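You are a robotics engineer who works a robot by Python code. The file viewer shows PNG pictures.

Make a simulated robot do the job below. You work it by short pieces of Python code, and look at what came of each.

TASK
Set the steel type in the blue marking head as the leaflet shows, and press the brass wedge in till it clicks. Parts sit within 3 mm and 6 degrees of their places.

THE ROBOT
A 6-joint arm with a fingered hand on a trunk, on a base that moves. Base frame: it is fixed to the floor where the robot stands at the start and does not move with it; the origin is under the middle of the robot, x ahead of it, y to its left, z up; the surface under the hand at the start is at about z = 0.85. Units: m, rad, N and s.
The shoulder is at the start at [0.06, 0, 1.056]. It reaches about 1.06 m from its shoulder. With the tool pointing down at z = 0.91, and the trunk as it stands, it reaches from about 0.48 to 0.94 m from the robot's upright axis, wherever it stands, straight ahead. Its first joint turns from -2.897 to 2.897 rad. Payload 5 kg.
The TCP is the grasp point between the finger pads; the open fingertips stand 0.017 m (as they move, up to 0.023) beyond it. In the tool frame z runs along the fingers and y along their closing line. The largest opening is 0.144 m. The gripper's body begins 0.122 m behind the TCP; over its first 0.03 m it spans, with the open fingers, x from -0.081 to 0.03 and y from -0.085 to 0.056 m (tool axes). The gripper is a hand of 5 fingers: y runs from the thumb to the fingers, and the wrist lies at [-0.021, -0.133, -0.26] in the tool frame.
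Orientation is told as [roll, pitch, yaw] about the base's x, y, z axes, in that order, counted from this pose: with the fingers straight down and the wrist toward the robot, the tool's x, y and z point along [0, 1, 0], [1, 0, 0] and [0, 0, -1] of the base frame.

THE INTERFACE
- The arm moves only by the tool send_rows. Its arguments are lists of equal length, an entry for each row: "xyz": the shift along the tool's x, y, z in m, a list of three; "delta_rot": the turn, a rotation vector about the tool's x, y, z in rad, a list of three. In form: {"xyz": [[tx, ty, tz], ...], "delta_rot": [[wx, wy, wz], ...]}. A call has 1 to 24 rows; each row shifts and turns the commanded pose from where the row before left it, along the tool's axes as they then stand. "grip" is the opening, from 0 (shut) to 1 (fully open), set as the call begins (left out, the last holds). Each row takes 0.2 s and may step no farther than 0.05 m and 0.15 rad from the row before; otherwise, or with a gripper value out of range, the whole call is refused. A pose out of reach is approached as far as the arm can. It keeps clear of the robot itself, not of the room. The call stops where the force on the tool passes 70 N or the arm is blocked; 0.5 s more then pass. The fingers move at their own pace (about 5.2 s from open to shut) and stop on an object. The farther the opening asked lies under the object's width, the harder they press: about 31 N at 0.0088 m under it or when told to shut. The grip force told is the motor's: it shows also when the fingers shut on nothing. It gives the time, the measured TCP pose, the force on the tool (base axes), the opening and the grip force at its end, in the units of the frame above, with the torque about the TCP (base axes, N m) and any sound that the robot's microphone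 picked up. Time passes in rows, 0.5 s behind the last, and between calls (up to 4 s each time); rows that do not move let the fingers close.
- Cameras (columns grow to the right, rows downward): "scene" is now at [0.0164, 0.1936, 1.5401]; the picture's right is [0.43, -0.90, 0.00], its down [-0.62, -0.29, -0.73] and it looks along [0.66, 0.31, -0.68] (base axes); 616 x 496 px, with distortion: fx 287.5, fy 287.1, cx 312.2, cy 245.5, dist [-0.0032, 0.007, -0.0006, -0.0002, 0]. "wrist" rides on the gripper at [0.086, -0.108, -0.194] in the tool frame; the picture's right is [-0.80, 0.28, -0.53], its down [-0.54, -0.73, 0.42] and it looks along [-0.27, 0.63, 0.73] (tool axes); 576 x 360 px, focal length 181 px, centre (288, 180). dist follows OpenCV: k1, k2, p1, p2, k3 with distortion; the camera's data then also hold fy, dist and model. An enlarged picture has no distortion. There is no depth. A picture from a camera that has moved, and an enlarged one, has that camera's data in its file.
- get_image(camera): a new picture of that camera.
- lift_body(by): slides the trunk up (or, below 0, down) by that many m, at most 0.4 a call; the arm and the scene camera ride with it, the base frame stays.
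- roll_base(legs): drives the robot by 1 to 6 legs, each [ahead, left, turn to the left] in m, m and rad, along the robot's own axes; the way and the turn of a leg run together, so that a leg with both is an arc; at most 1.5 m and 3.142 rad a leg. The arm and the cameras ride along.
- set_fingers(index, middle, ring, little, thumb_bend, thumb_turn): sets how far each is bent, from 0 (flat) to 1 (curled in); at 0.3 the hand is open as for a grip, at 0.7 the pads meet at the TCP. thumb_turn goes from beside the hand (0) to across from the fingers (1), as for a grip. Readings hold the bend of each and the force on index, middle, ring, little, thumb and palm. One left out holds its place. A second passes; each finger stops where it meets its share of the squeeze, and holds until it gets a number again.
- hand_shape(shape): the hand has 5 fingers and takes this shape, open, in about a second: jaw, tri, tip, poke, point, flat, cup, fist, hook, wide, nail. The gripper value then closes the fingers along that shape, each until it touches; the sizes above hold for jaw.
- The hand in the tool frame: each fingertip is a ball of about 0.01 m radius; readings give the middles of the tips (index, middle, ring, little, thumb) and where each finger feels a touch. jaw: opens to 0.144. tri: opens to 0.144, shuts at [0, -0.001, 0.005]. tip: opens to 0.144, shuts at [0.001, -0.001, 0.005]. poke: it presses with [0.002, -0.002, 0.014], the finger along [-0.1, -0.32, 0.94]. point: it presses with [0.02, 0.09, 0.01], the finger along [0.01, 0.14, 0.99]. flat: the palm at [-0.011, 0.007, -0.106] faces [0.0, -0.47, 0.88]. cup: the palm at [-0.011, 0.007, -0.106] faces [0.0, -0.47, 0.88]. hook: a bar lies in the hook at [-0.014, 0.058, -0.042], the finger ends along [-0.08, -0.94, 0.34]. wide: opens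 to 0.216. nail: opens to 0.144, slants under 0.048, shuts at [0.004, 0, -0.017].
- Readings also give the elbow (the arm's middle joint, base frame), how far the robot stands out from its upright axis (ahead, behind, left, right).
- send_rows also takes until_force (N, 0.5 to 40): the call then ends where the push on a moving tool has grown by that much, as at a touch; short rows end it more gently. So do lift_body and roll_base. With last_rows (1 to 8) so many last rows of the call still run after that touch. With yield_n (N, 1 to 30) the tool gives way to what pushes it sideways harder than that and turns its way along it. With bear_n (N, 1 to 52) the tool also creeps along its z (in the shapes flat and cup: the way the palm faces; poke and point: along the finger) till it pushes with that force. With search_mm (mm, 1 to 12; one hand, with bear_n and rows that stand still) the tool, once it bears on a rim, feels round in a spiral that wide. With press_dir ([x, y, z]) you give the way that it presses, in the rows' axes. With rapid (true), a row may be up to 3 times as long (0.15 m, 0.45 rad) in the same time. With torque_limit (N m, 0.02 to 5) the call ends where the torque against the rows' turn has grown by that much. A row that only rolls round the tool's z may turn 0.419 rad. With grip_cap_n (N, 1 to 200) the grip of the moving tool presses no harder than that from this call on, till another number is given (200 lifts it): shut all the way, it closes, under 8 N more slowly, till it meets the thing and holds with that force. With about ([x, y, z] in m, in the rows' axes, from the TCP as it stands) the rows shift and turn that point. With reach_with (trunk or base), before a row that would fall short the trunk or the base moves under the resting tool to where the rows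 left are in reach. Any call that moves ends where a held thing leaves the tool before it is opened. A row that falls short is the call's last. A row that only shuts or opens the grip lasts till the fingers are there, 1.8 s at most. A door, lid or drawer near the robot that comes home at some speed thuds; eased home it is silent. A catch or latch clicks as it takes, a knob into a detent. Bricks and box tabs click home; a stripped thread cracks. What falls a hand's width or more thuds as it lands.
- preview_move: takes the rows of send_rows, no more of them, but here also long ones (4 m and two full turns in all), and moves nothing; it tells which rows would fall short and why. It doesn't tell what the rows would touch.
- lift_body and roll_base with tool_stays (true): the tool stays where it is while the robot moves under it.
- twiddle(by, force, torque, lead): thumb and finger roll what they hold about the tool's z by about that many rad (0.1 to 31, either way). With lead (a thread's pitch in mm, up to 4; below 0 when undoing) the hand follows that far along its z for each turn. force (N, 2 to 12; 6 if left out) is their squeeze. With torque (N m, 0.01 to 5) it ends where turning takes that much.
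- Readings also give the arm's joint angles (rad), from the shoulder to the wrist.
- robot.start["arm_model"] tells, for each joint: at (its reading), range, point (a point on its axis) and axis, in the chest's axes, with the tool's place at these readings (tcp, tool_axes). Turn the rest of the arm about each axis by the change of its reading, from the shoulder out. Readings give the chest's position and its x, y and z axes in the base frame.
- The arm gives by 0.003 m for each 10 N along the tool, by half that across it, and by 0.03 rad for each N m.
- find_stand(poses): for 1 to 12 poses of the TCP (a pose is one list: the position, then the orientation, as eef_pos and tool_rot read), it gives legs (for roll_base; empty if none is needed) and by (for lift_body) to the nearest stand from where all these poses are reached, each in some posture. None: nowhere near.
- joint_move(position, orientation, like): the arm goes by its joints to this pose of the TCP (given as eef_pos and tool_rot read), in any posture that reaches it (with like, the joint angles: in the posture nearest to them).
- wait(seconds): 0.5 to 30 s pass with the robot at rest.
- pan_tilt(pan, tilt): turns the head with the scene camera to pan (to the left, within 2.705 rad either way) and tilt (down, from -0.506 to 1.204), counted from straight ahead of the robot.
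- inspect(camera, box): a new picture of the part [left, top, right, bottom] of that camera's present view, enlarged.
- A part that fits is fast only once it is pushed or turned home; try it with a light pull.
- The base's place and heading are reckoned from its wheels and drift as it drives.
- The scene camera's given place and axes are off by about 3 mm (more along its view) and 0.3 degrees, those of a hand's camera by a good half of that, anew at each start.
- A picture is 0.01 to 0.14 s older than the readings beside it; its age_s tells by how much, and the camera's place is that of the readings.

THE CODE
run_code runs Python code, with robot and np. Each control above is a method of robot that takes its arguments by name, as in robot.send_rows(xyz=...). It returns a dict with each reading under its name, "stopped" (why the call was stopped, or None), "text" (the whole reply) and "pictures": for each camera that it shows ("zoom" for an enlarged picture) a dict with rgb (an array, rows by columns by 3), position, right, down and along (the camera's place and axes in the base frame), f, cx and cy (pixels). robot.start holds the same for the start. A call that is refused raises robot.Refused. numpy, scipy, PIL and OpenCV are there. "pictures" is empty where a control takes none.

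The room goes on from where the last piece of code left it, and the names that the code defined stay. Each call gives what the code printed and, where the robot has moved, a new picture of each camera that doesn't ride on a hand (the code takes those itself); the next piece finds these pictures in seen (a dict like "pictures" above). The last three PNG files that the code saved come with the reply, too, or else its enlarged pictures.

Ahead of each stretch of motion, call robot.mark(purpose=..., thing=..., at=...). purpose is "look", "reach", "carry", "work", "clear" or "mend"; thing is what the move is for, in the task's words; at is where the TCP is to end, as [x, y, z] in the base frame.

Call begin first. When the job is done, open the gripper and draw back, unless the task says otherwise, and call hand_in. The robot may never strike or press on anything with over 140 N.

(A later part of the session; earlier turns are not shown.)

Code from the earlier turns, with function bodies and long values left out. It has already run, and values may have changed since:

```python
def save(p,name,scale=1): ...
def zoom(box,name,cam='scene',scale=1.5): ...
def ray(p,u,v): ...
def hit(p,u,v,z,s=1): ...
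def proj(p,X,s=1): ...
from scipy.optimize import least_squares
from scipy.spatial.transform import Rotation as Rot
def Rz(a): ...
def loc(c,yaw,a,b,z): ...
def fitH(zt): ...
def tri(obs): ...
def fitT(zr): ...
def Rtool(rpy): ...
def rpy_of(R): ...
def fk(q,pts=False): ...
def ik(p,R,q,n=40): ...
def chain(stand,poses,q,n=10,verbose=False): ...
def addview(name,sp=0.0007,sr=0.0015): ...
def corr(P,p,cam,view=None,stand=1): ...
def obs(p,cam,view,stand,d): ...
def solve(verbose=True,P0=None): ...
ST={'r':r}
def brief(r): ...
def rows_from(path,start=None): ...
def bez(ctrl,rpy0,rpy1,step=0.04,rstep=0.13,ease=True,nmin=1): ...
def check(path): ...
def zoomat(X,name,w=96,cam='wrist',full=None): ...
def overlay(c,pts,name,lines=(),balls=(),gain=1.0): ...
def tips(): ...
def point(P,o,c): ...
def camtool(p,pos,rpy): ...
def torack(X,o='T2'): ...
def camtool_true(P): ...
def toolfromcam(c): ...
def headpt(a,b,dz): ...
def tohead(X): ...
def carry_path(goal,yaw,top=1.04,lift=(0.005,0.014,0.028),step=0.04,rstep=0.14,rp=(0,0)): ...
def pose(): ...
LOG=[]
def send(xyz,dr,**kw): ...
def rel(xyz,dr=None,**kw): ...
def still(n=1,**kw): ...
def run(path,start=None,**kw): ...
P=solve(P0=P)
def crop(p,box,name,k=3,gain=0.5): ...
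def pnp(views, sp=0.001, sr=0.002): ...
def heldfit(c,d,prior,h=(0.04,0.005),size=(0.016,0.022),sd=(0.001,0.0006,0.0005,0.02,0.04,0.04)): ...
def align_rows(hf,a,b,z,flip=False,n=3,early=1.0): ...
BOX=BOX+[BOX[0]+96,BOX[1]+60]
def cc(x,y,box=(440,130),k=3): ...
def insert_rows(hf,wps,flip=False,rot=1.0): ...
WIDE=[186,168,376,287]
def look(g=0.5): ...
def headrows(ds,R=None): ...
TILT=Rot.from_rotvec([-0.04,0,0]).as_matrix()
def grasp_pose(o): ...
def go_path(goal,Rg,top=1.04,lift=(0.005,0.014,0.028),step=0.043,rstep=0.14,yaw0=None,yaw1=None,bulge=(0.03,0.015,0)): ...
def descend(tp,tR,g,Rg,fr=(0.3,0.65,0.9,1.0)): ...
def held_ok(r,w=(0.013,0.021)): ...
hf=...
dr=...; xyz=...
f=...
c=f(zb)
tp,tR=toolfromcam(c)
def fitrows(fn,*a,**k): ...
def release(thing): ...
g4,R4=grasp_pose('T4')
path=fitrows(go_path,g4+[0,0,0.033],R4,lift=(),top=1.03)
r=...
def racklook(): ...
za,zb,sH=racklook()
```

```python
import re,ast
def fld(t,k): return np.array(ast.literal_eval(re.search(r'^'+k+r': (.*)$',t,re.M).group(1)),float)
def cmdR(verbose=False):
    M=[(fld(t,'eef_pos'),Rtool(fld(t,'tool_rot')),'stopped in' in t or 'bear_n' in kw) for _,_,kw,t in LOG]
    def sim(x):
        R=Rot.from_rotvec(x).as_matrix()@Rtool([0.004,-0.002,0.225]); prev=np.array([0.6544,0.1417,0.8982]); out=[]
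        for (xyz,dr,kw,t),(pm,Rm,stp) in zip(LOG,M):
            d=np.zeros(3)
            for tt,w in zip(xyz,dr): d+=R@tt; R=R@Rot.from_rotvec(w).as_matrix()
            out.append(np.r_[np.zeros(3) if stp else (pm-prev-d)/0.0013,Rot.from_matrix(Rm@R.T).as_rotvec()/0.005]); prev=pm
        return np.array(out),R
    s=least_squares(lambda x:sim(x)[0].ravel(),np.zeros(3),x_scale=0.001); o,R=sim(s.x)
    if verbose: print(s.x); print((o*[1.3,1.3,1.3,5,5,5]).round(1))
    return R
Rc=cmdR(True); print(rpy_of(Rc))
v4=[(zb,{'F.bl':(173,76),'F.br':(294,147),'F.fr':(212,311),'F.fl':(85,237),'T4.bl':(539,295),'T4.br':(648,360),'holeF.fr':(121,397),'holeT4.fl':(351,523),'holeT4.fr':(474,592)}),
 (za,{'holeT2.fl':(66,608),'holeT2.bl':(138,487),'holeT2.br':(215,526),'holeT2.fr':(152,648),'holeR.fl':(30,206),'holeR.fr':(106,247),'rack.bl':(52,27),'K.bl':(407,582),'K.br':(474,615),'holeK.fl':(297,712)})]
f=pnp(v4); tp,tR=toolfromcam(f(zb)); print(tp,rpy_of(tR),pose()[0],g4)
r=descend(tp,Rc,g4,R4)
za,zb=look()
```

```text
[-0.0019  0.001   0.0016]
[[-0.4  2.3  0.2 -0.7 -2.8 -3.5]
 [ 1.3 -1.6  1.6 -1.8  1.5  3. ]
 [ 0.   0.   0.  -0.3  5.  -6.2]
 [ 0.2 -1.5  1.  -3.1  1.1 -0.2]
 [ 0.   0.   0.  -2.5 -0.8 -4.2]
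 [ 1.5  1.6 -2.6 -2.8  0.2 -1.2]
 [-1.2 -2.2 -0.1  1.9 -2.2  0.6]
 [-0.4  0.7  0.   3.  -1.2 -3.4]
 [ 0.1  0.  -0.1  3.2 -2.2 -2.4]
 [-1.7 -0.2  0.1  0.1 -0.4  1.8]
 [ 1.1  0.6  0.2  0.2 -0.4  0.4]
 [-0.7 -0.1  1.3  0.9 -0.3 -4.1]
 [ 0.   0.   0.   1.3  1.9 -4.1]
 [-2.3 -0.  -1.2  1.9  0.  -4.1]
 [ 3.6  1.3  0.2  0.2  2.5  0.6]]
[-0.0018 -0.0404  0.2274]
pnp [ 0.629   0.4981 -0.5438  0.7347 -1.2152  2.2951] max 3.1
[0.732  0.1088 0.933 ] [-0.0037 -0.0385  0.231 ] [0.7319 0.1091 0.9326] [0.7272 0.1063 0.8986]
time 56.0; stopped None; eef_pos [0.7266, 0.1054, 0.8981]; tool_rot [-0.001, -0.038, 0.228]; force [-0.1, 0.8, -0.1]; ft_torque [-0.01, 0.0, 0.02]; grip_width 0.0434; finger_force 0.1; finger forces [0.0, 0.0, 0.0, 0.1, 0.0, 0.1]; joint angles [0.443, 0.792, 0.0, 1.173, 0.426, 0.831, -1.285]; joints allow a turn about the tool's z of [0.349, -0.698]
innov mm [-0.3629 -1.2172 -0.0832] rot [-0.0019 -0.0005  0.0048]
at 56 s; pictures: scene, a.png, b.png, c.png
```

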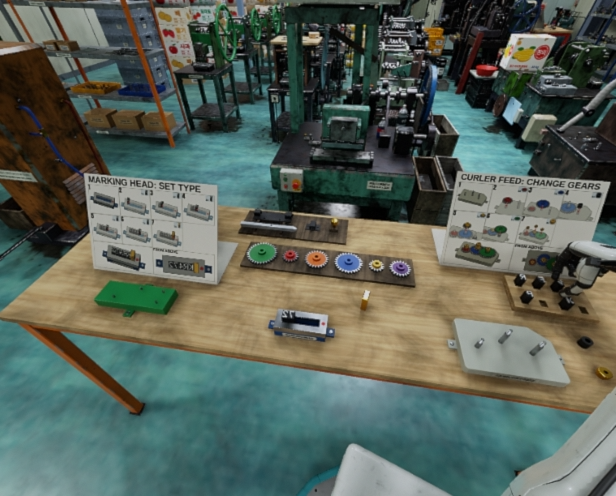

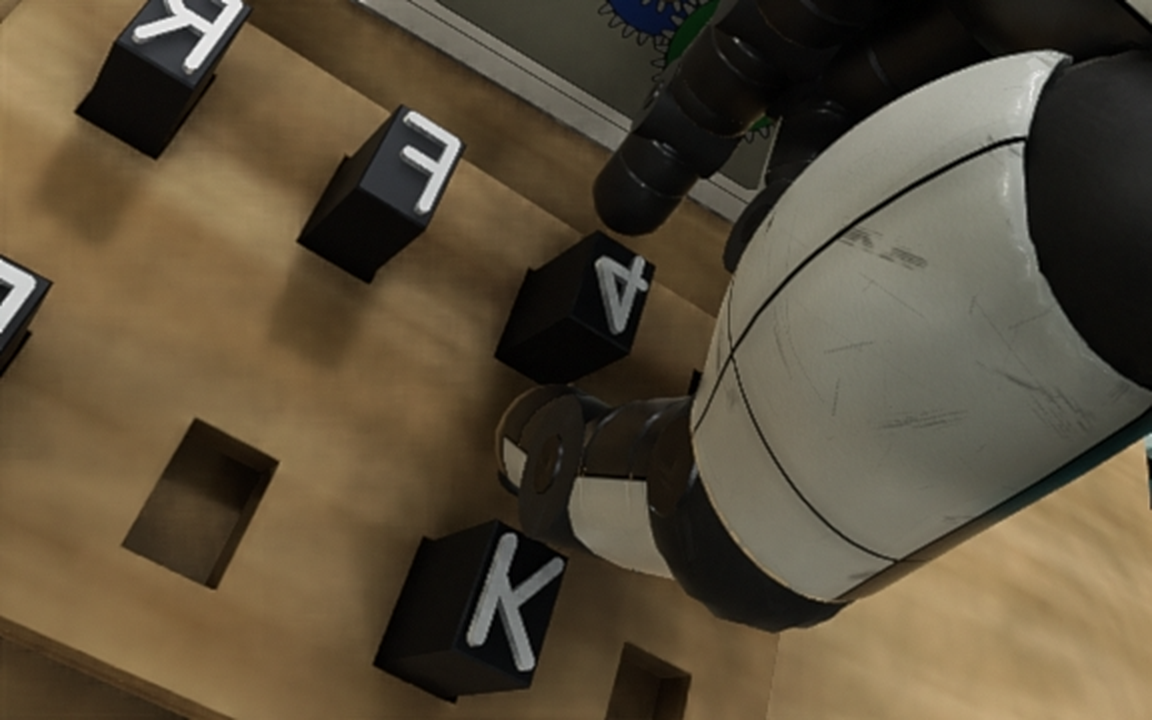

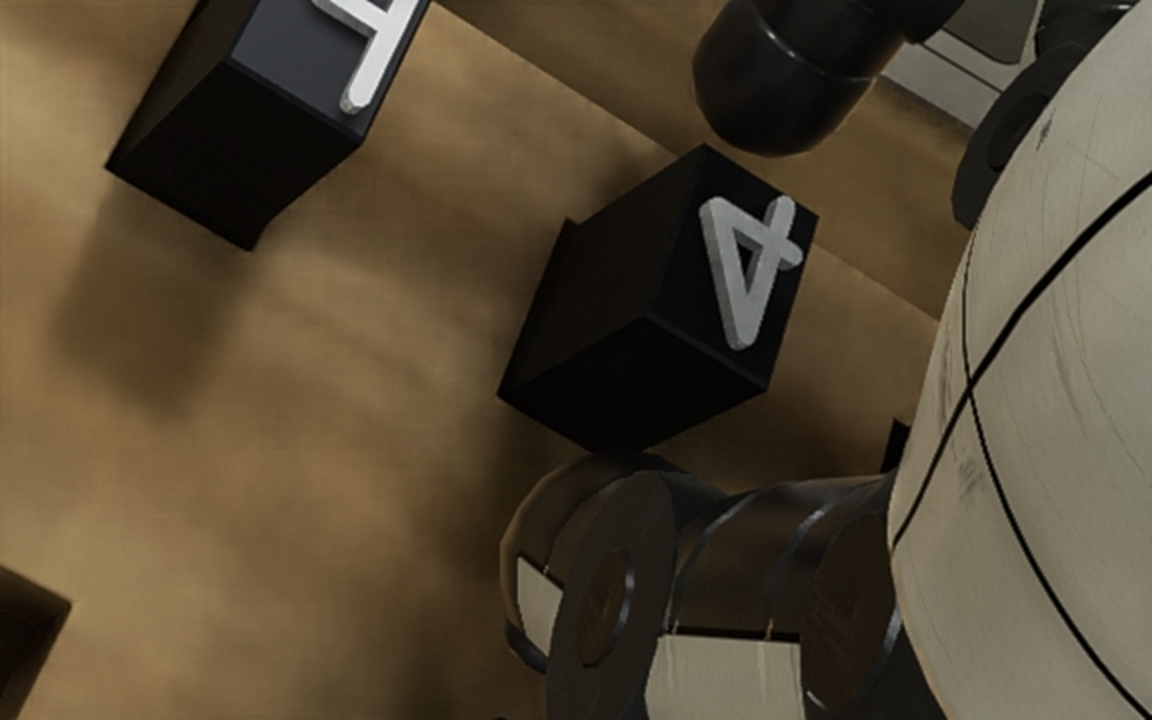

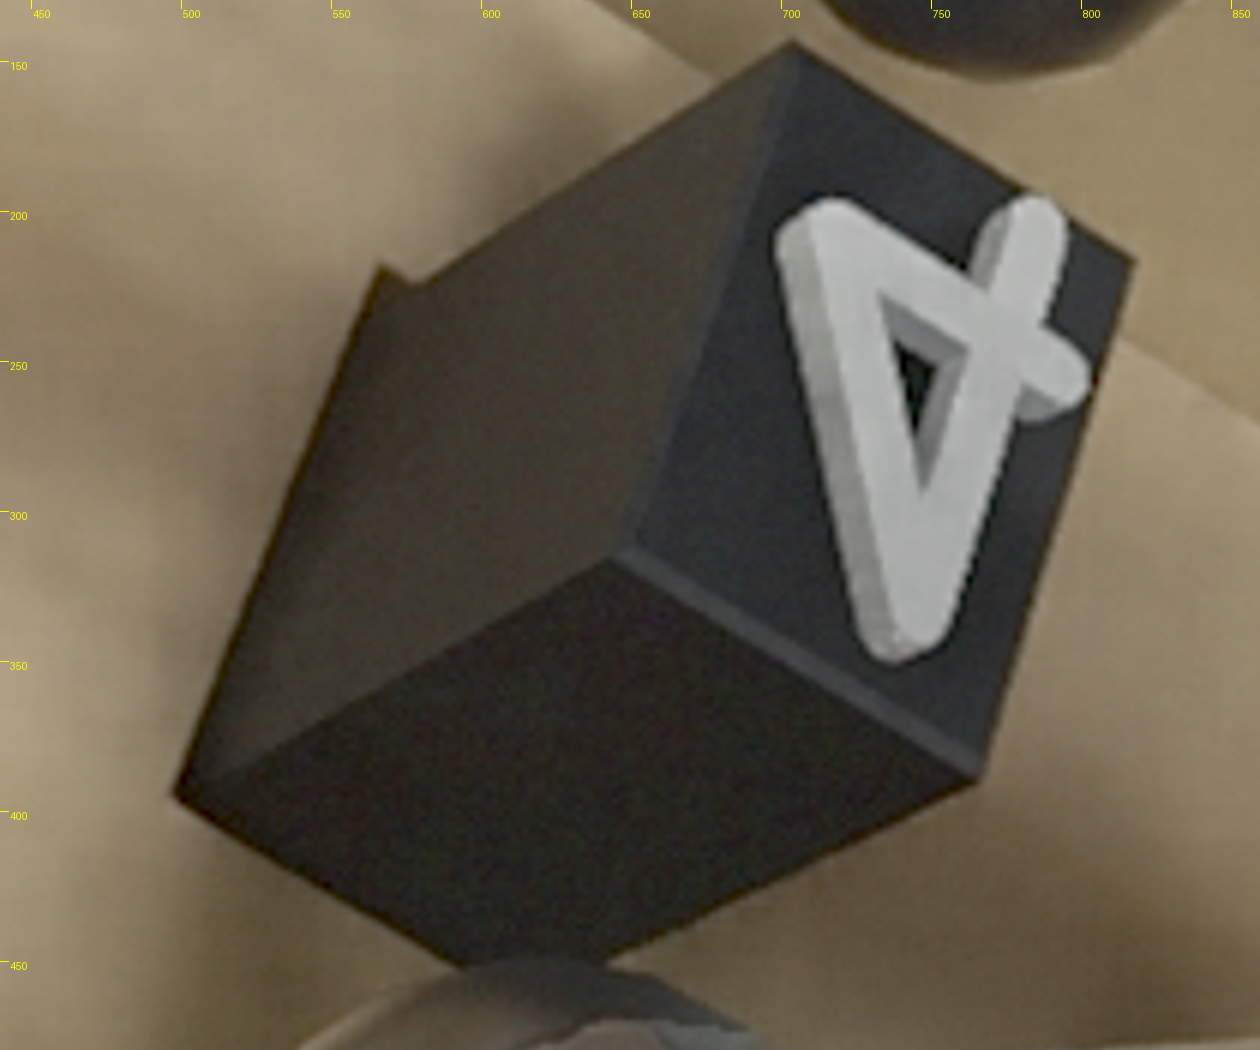

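```python
f=pnp([(zb,{'T4.bl':cc(792,37),'T4.br':cc(1138,260),'T4.fl':cc(609,555),'T4.fr':cc(982,782),'F.fl':(226,58),'F.fr':(362,144),'holeF.fl':(103,167),'holeF.fr':(251,253),'holeT4.fl':cc(169,796)}),
 (za,{'holeT2.fl':(121,545),'holeT2.bl':(195,417),'holeT2.br':(281,461),'holeT2.fr':(216,590),'holeR.fl':(74,112),'holeR.fr':(156,159),'K.bl':(496,520),'K.br':(569,557),'holeK.fl':(372,664),'holeT7.bl':(624,642),'holeT7.br':(692,674)})])
tp,tR=toolfromcam(f(zb)); top4=tR.T@(point(P,'T4','c')-tp); print(top4*1000,rpy_of(tR))
r=rel([[0,0.001,0]]+[[0,0,0]]*5,grip=0,grip_cap_n=18)
ST['R']=Rz(0.002)@cmdR()
Rg=Rtool([0,0,P['hyaw']-np.pi])@TILT
path=go_path(headpt(-0.001,0.001,0.052),Rg,yaw1=P['hyaw']-np.pi,rstep=0.148,top=1.05); check(path)
xyz,dr=rows_from(path[2:][::-1][::2][::-1]); print(robot.preview_move(xyz=xyz,delta_rot=dr)['text'])
```

```text
pnp [ 0.8719  0.8509 -0.0963 -0.3571 -0.3902  1.5603] max 4.0
[ 0.396   1.7709 -2.2087] [-0.0043 -0.0378  0.2292]
time 57.7; stopped None; eef_pos [0.727, 0.1059, 0.8972]; tool_rot [-0.001, -0.037, 0.228]; force [-0.2, 0.0, -0.5]; ft_torque [0.01, -0.02, 0.02]; grip_width 0.0205; finger_force 17.7; finger forces [11.1, 0.0, 0.0, 0.1, 11.0, 0.1]; joint angles [0.442, 0.796, 0.0, 1.166, 0.422, 0.833, -1.283]; mean force [0.0, 0.04, 0.1]; touch [[0.0007, 0.0097, 0.0045], None, None, None, [-0.0003, -0.013, 0.0037]]; joints allow a turn about the tool's z of [0.349, -0.698]
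innov mm [-0.7376 -0.2736 -0.9755] rot [-0.0009  0.0008  0.0017]
rows 26 err 0.0001 minsv 0.046 maxdq 0.42 margin 0.18 end [-0.7915  0.6379  0.      1.3173 -0.4946  2.2553  2.8073]
every row is in reach
fingertips at the last pose, as now bent (base frame): [[0.284, 0.727, 0.939], [0.305, 0.746, 1.013], [0.302, 0.77, 1.024], [0.299, 0.786, 1.034], [0.32, 0.738, 0.939]]
at 58 s; pictures: scene
```

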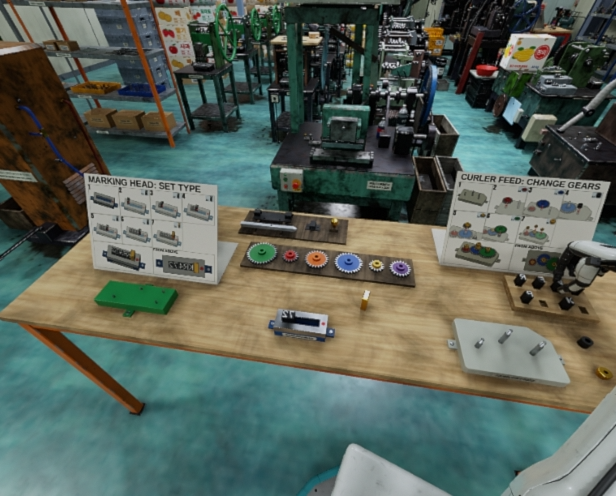

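```python
robot.mark(purpose='carry',thing='steel type 4',at=headpt(-0.009,0,0.02).tolist())
def liftout():
    p,R=pose(); return run([(p+[0,0,h],R) for h in (0.005,0.014,0.028)])
r=liftout()
if held_ok(r):
    ST['R']=Rz(0.002)@cmdR()
    path=go_path(headpt(-0.001,0.001,0.052),Rg,yaw1=P['hyaw']-np.pi,rstep=0.14,top=1.05,lift=()); check(path)
    r=run(path); print(r['fingertips'])
za,zb=look()
```

```text
time 58.8; stopped None; eef_pos [0.7282, 0.1069, 0.9251]; tool_rot [-0.003, -0.039, 0.227]; force [-0.8, -0.3, -1.7]; ft_torque [0.03, -0.04, -0.02]; grip_width 0.0179; finger_force 17.6; finger forces [15.5, 0.1, 0.0, 0.1, 15.5, 0.0]; joint angles [0.442, 0.768, 0.0, 1.143, 0.374, 0.881, -1.25]; touch [[0.0009, 0.0099, 0.0057], None, None, None, [0.0006, -0.0113, 0.0044]]; joints allow a turn about the tool's z of [0.524, -0.524]
innov mm [ 0.7487  0.8326 -0.6969] rot [-0.0029 -0.      0.0014]
rows 24 err 0.0001 minsv 0.047 maxdq 0.40 margin 0.19 end [-0.7915  0.6379  0.      1.3173 -0.4946  2.2553  2.8073]
time 64.7; stopped None; eef_pos [0.2989, 0.7326, 0.9431]; tool_rot [-0.005, -0.038, -2.853]; force [-0.6, -0.1, -0.8]; ft_torque [0.0, 0.01, -0.04]; grip_width 0.0179; finger_force 18.1; finger forces [15.5, 0.0, 0.0, 0.0, 15.6, 0.0]; joint angles [-0.784, 0.625, 0.0, 1.333, -0.489, 2.246, 2.801]; touch [[0.0006, 0.0098, 0.0053], None, None, None, [0.001, -0.0121, 0.0046]]; joints allow a turn about the tool's z of [0.175, -3.491]
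innov mm [-0.7151  0.7226  0.184 ] rot [ 0.0054 -0.0005  0.0001]
[[0.0009, 0.0176, 0.0045], [-0.0119, -0.0036, -0.084], [-0.0354, -0.0056, -0.0929], [-0.0524, -0.0089, -0.1], [0.0, -0.0203, 0.0042]]
at 65 s; pictures: scene, a.png, b.png, c.png
```

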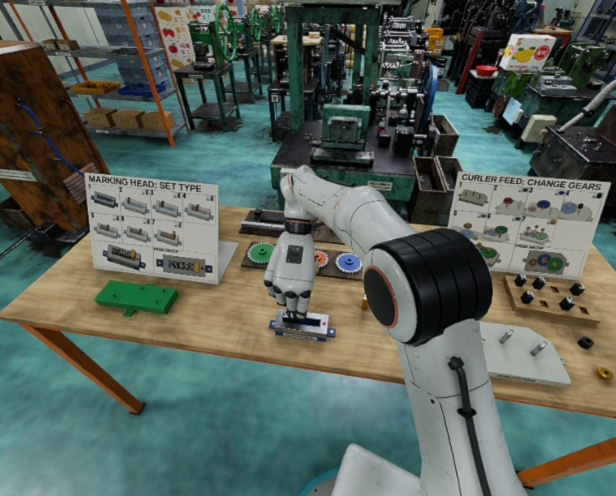

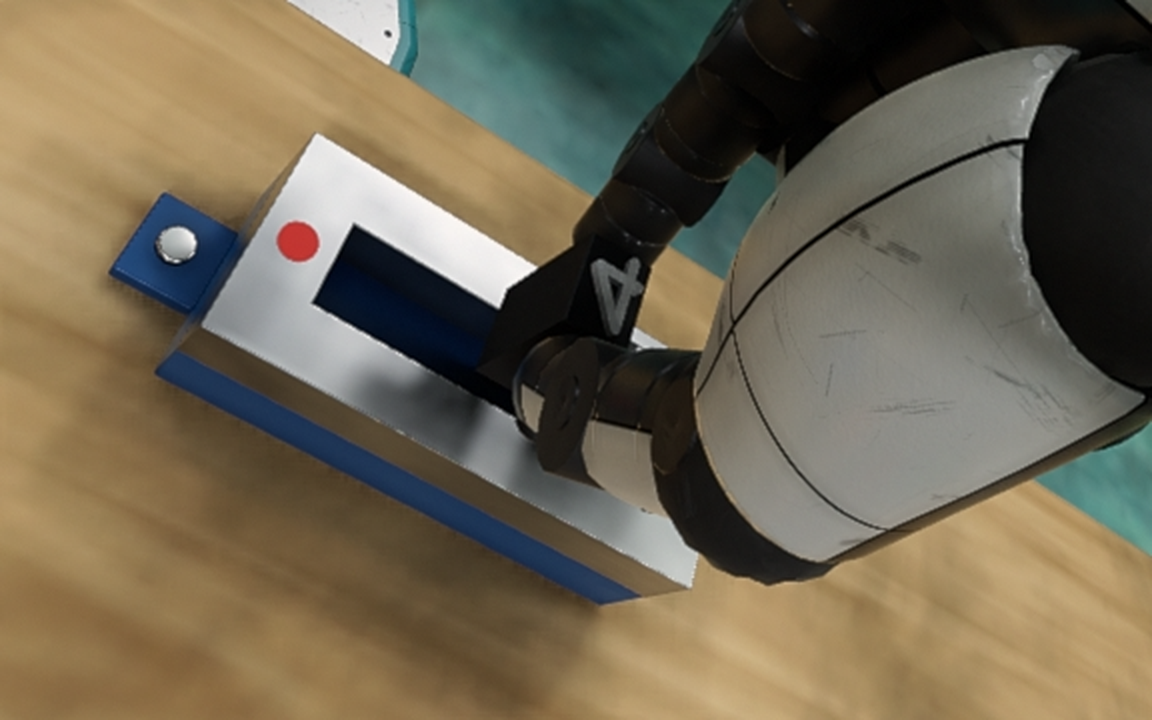

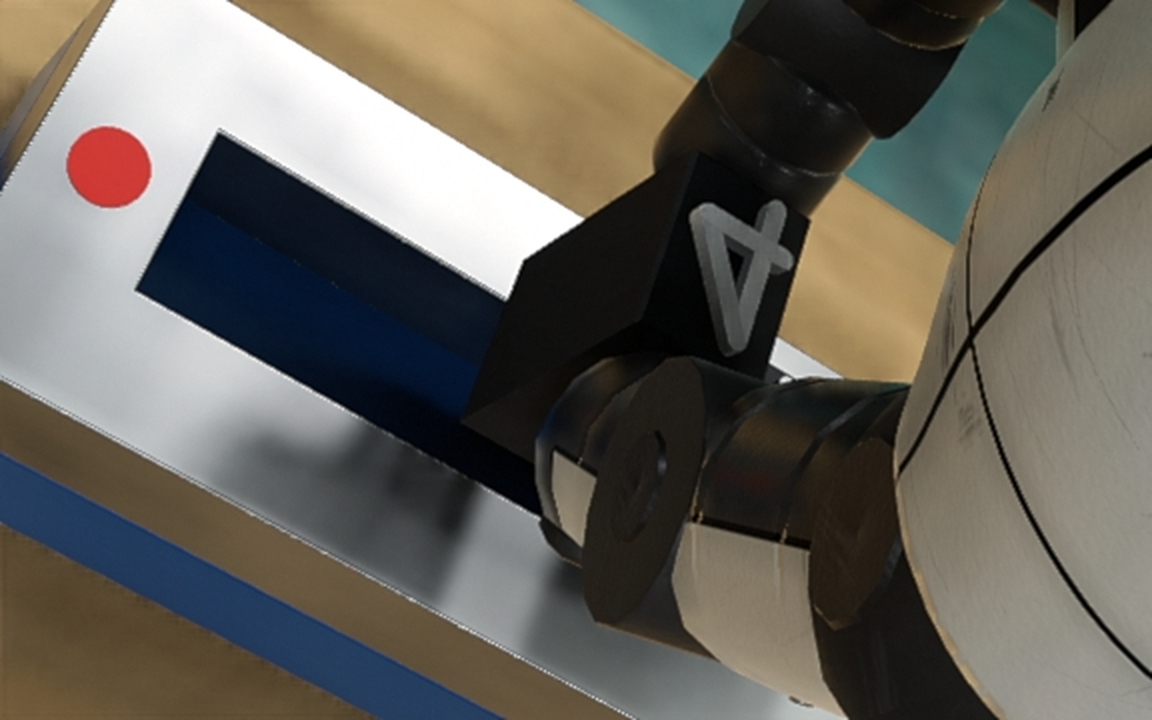

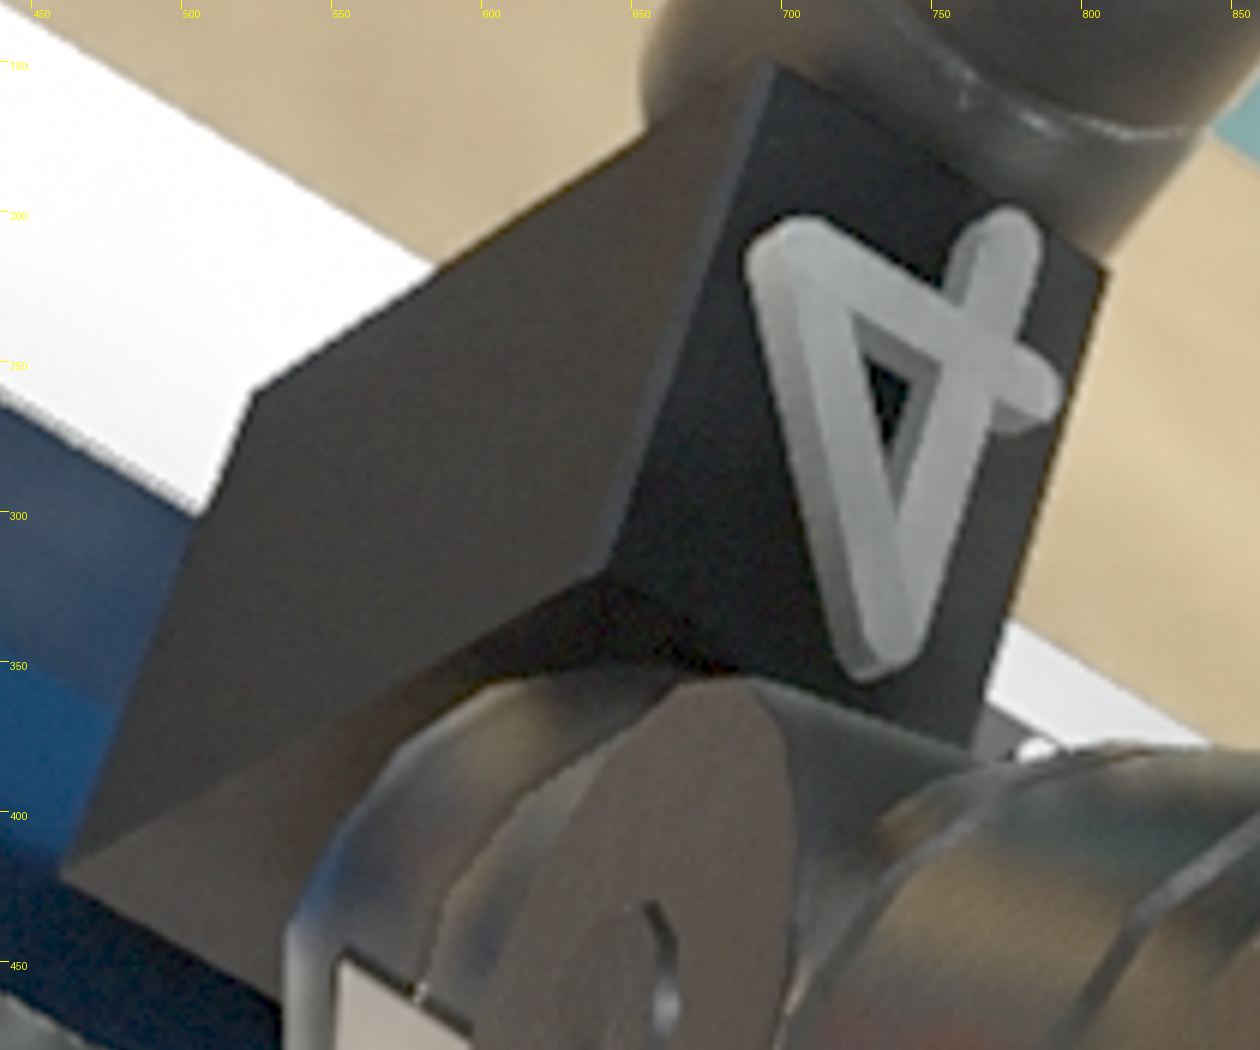

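```python
vv=[(za,{'head.fr':(317,132),'head.br':(201,325),'head.bl':(692,587),'headfoot.br':(154,374),'headfoot.bl':(602,605)}),
       (zb,{'slot.fr':(218,127),'slot.br':(134,291)})]
f=pnp(vv,sp=0.002,sr=0.003)
c=f(zb)
hf=heldfit(c,{'t.bl':cc(765,55),'t.br':cc(1113,271),'t.fl':cc(593,574),'b.bl':cc(253,391),'b.fl':cc(60,875)},[0.0006,0.0008,-0.0022],h=(0.0378,0.0005))
print(tohead(hf['tp']),rpy_of(hf['tR']))
def scenecam(p,d):
    def mk(x):
        Q=dict(P); Q.update({'Xp%d'%i:x[i] for i in range(3)}); Q.update({'Xr%d'%i:x[3+i] for i in range(3)}); return corr(Q,p,'s','X')
    e=lambda x:(proj(mk(x),[point(P,*k.split('.')) for k in d],2)-list(d.values())).ravel()
    s=least_squares(lambda x:np.r_[e(x)/1.2,x[:3]/0.001,x[3:]/0.002],np.zeros(6),x_scale=0.001); print('scene',s.x*1000,np.abs(e(s.x)).max()); return mk(s.x)
sH=zoom([262,290,342,354],'a.png',scale=2); crop(sH,[380,200,800,600],'b.png')
```

```text
pnp [ 3.8789 -0.895  -0.3915 -0.6733 -2.3957 -2.5991] max 1.3
in tool mm [ 0.9451  0.8792 -2.0275] rot [ 0.0533  0.0113 -0.0021] h 0.0382 max 1.1 sd [0.1792 0.2357 0.3946 5.3335 4.1487 4.2561 0.3552]
top [ 3.8802  2.1624 54.932 ] bottom [ 4.0801  2.8845 16.7823] rpy in head [ 0.0053  0.0189 -3.1406]
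[ 2.9237  2.9725 52.8812] [-0.0061 -0.0344 -2.8544]
at 65 s; pictures: a.png, b.png
```

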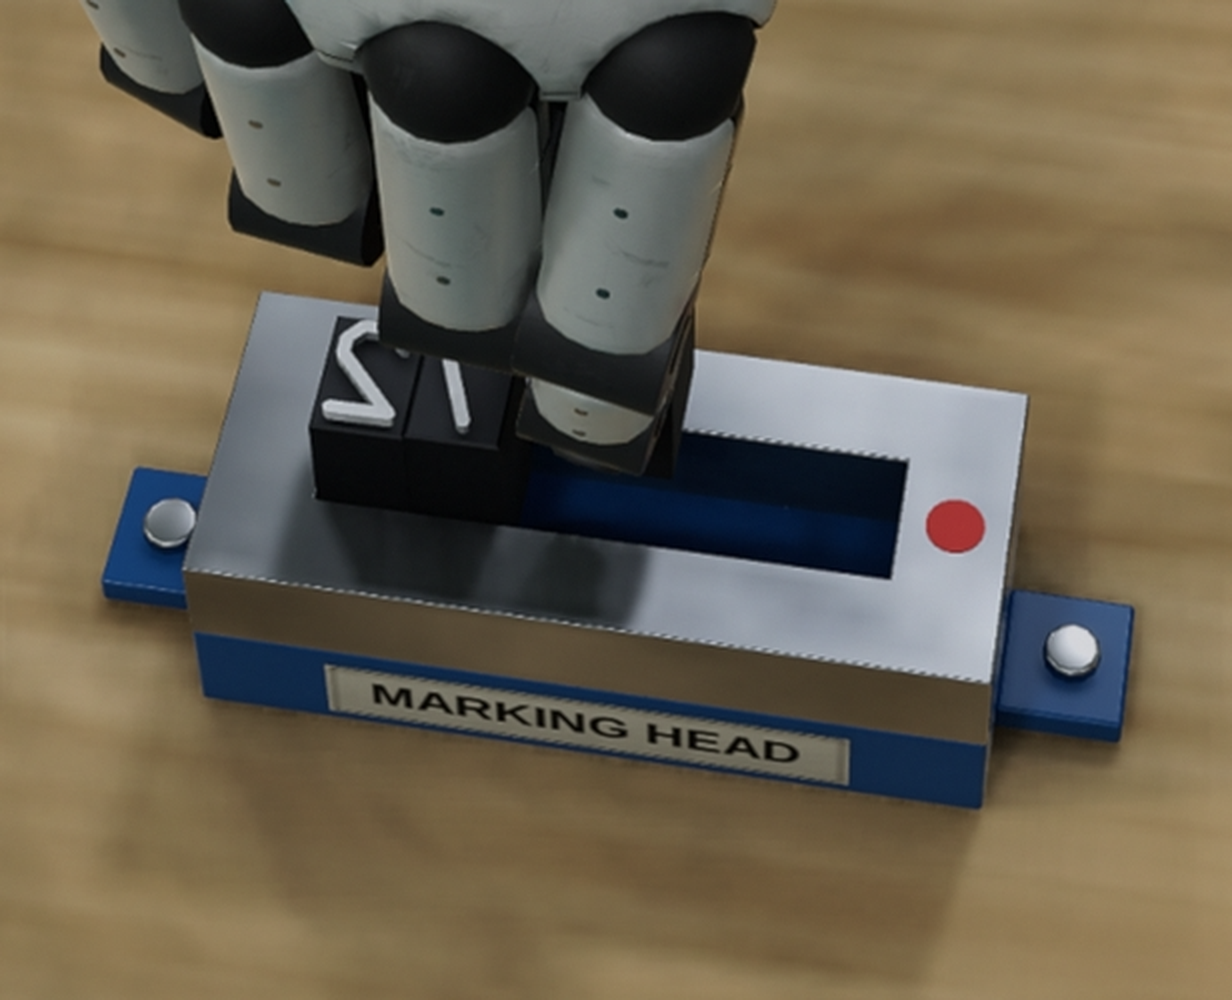

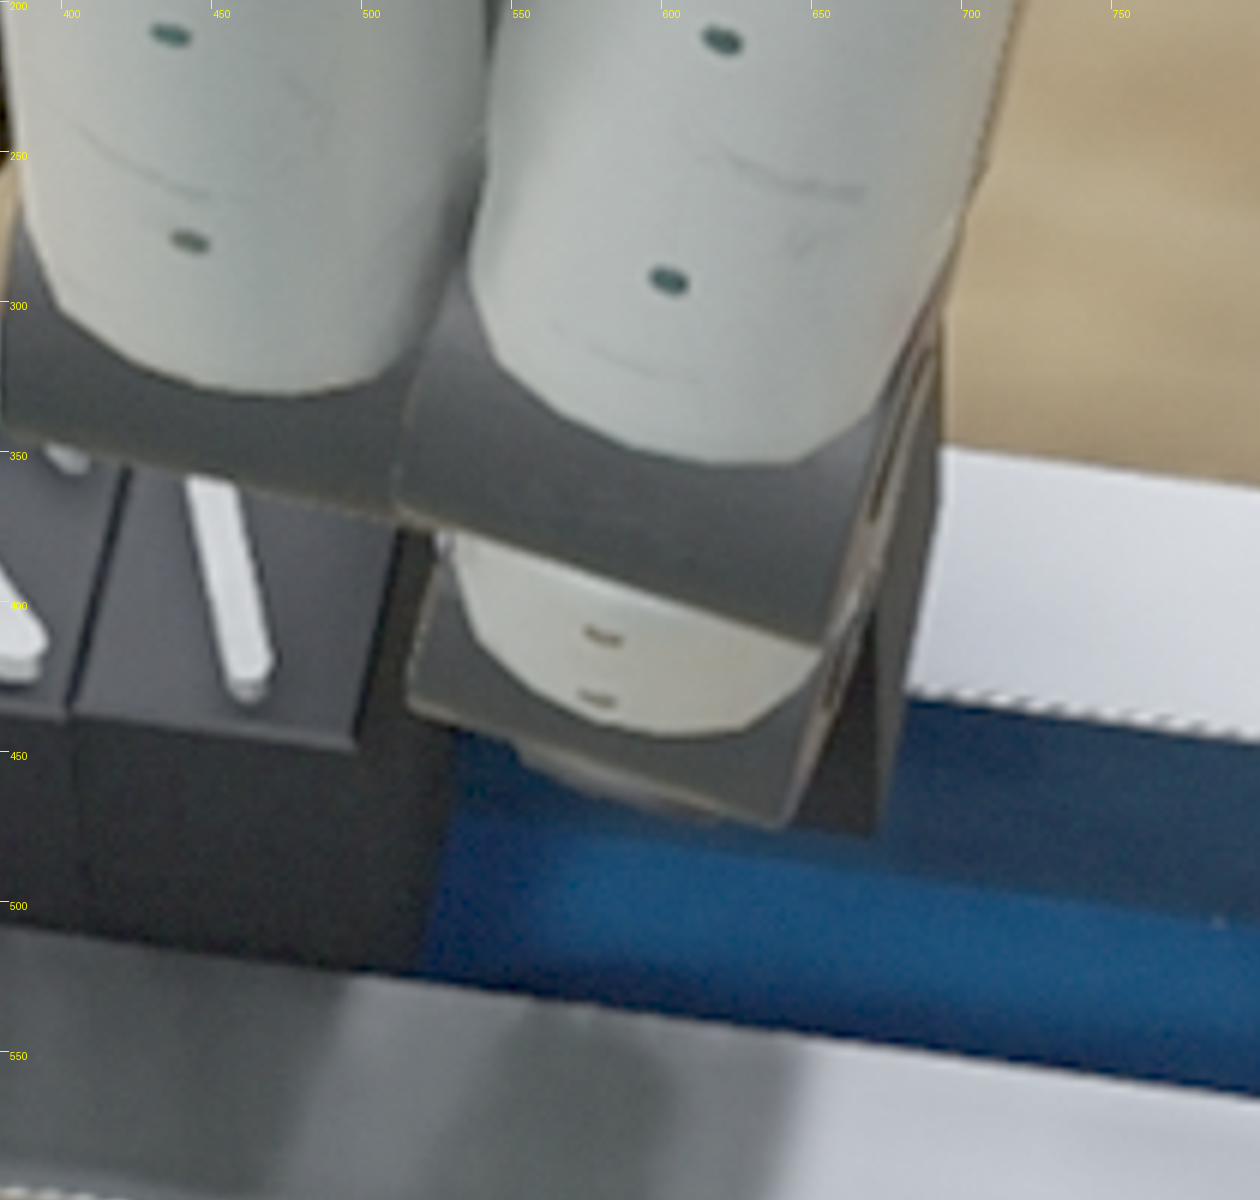

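```python
cs=scenecam(sH,{'head.bl':(261,292),'head.br':(1028,394),'head.fr':(990,681),'head.fl':(182,568),'headfoot.fl':(203,696),'headfoot.fr':(982,809),'slot.br':(909,459),'slot.fr':(892,579)})
X,e=tri([(cs,cc(879,836,(380,200)),2),(c,cc(253,391),2)]); print(tohead(X),e)
print(tohead(hf['bot']+hf['Ro']@[0.008,0.011,0]))
print([tohead(hit(cs,*uv,headpt(0,0,0.0212)[2],2)).round(1) for uv in [(337,316),(310,427),cc(354,750,(380,200))]])
```

```text
scene [ 0.3404  0.1253 -0.7409  0.2268 -0.198  -0.8903] 1.3272715210385968
[11.8876 -8.3    16.2895] [0.0, 0.0]
[12.0912 -8.1061 16.6162]
[array([-48.8,  10.8,  21.2]), array([-48.4, -11. ,  21.2]), array([-16.9, -10.5,  21.2])]
at 65 s; pictures: none, as the robot has not moved
```

```python
xyz,dr=insert_rows(hf,[(0.5,1.3,13.5),(-3,0.3,10.5),(-4.7,0.3,7),(-5.3,0.3,4.5),(-5.5,0.3,2),(-5.5,0.3,-0.5),(-5.7,0.3,-3.5),(-6,0.3,-7),(-6.5,0.3,-11),(-7,0.3,-13.5)],flip=True,rot=0.8)
r=send(xyz+[[0,0,0]]*2,dr+[[0,0,0]]*2,until_force=4)
za,zb=look(); sH=zoom([262,290,342,354],'c.png',scale=2)
```

```text
time 67.3; stopped None; eef_pos [0.2933, 0.7421, 0.9138]; tool_rot [-0.002, -0.055, -2.852]; force [-0.3, -1.1, -1.3]; ft_torque [0.0, 0.04, 0.01]; grip_width 0.0178; finger_force 18.1; finger forces [15.9, 0.1, 0.0, 0.0, 15.3, 0.0]; joint angles [-0.799, 0.681, 0.0, 1.326, -0.442, 2.187, 2.838]; mean force [-0.34, -0.18, -1.2]; touch [[0.001, 0.0105, 0.0054], None, None, None, [0.0015, -0.0119, 0.0041]]; joints allow a turn about the tool's z of [0.175, -3.491]
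innov mm [-0.4929 -0.241   1.0111] rot [-0.0066 -0.0003  0.002 ]
at 67 s; pictures: scene, a.png, b.png, c.png
```

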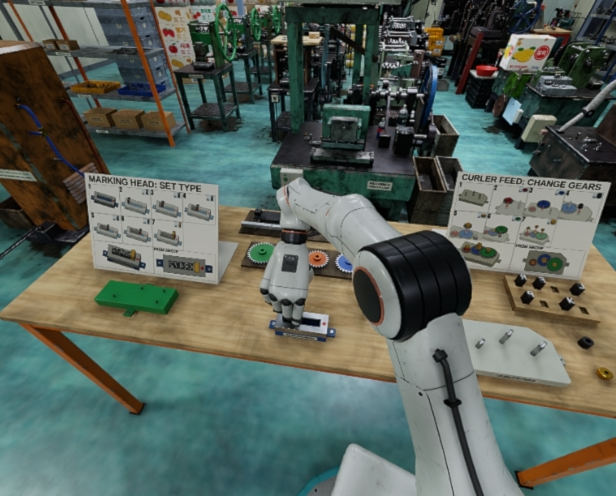

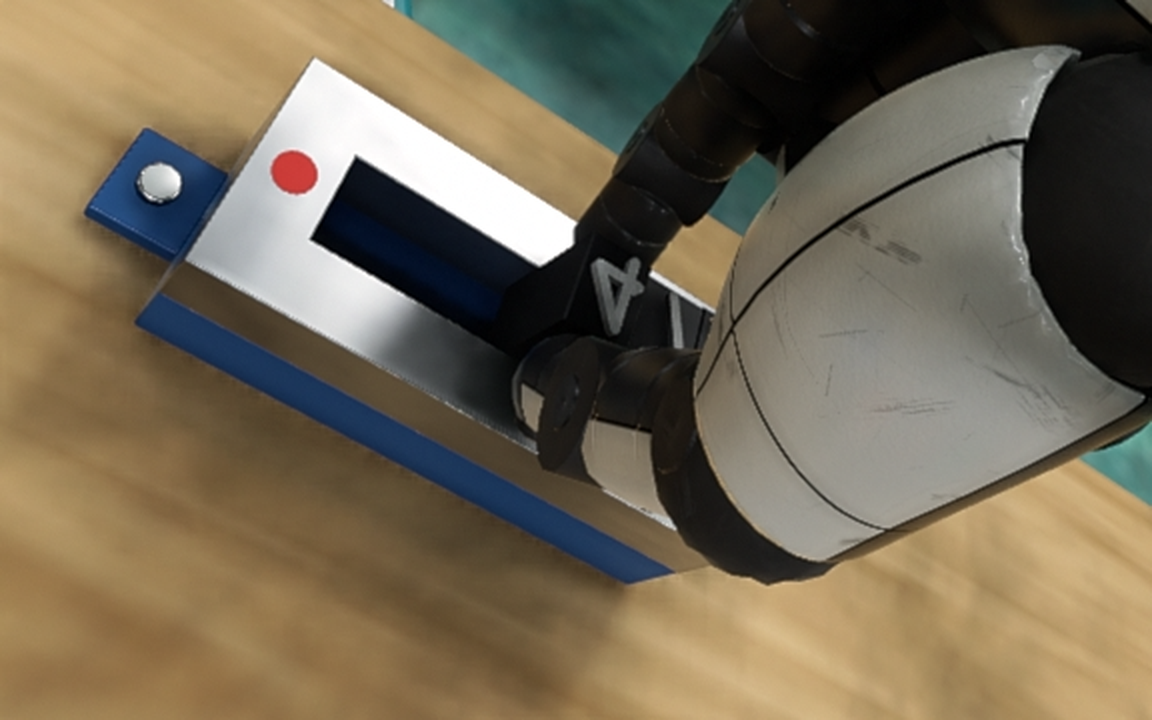

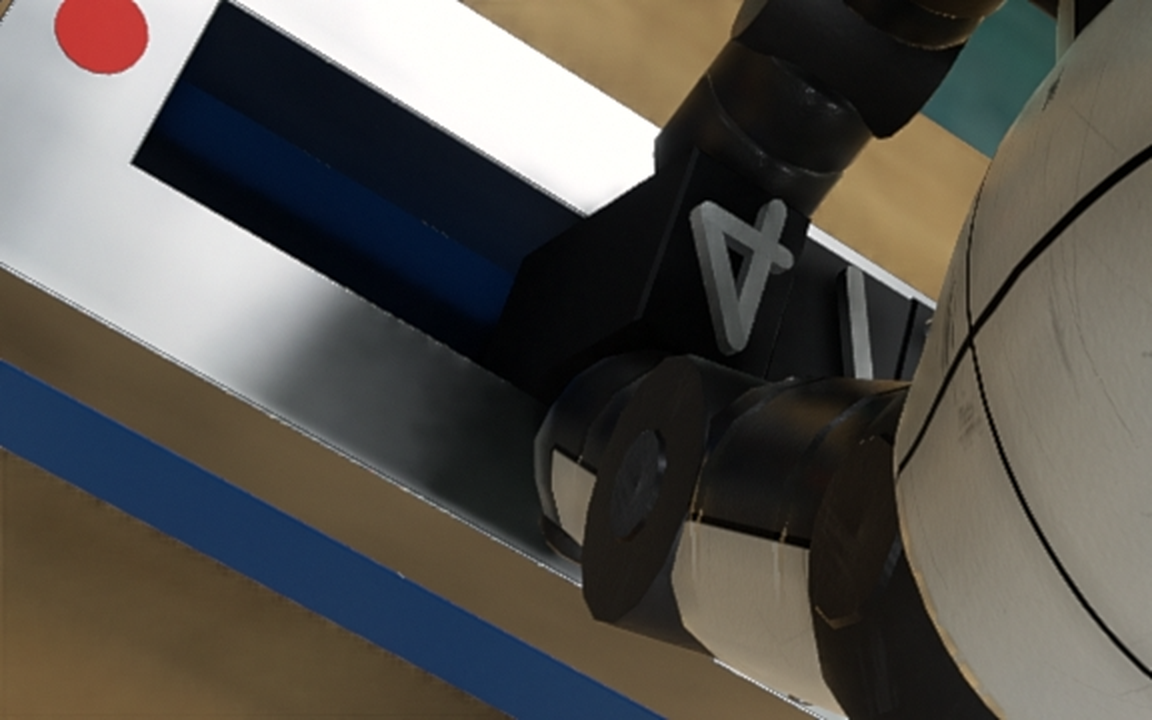

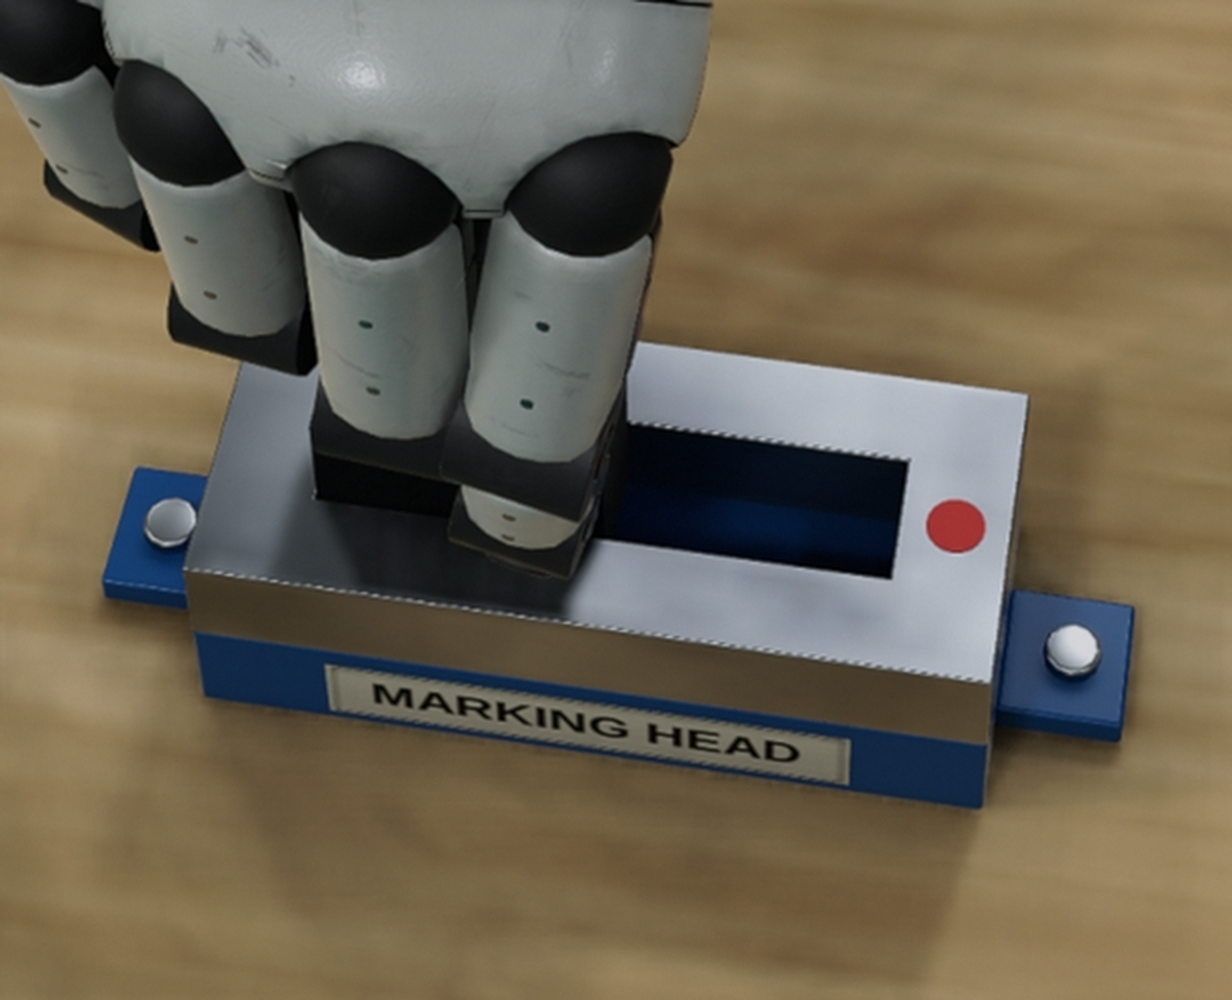

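```python
f=pnp([(za,{'head.fr':(314,56),'head.br':(184,260),'headfoot.br':(134,323),'headfoot.bl':(626,585),'slot.fr':(356,154),'slot.br':(309,239)})],sp=0.002,sr=0.003)
def where(f,hf):
    tp,tR=toolfromcam(f(zb)); x=hf['x']; top=tp+tR@x[:3]; bot=top+tR@Rot.from_rotvec(x[3:6]).as_matrix()@[0,0,x[6]]; print('top',tohead(top),'bot',tohead(bot)); return tohead(top),tohead(bot)
t,b=where(f,hf)
da=-9.1-(t[0]+b[0])/2; print(da); da=float(np.clip(da,-3,0))
r=rel(headrows([(da*0.45,0,-0.5),(da*0.45,0,-0.5),(da*0.1,0,-0.8),(0,0,-0.8),(0,0,-1),(0,0,-1),(0,0,-1),(0,0,-1),(0,0,-1)]),until_force=3.5)
za,zb=look()
```

```text
pnp [ 3.879  -1.4653  0.5504  1.8709 -2.7605  1.3657] max 1.6
top [-7.9195  0.4862 24.6841] bot [ -7.6597   0.612  -13.4719]
-1.310411716686101
time 69.3; stopped stopped in row 8: the force on the tool changed by as much as was asked; the commanded pose now lies on the row's line, as far along as the tool got; eef_pos [0.2949, 0.7434, 0.9105]; tool_rot [-0.001, -0.053, -2.85]; force [-0.8, -0.1, -0.9]; ft_torque [-0.01, -0.01, 0.01]; grip_width 0.0177; finger_force 18.1; finger forces [16.4, 0.1, 0.0, 0.1, 16.3, 0.0]; joint angles [-0.801, 0.684, 0.0, 1.33, -0.435, 2.176, 2.843]; touch [[0.001, 0.0098, 0.0044], None, None, None, [0.0014, -0.0128, 0.0047]]; joints allow a turn about the tool's z of [0.175, -3.491]; stopped in row 8 the force on the tool changed by as much as was asked; the commanded pose now lies on the row's line, as far along as the tool got
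innov mm [ 1.7526 -0.0638  4.7511] rot [-0.0026 -0.0023  0.0027]
at 69 s; pictures: scene, a.png, b.png, c.png
```

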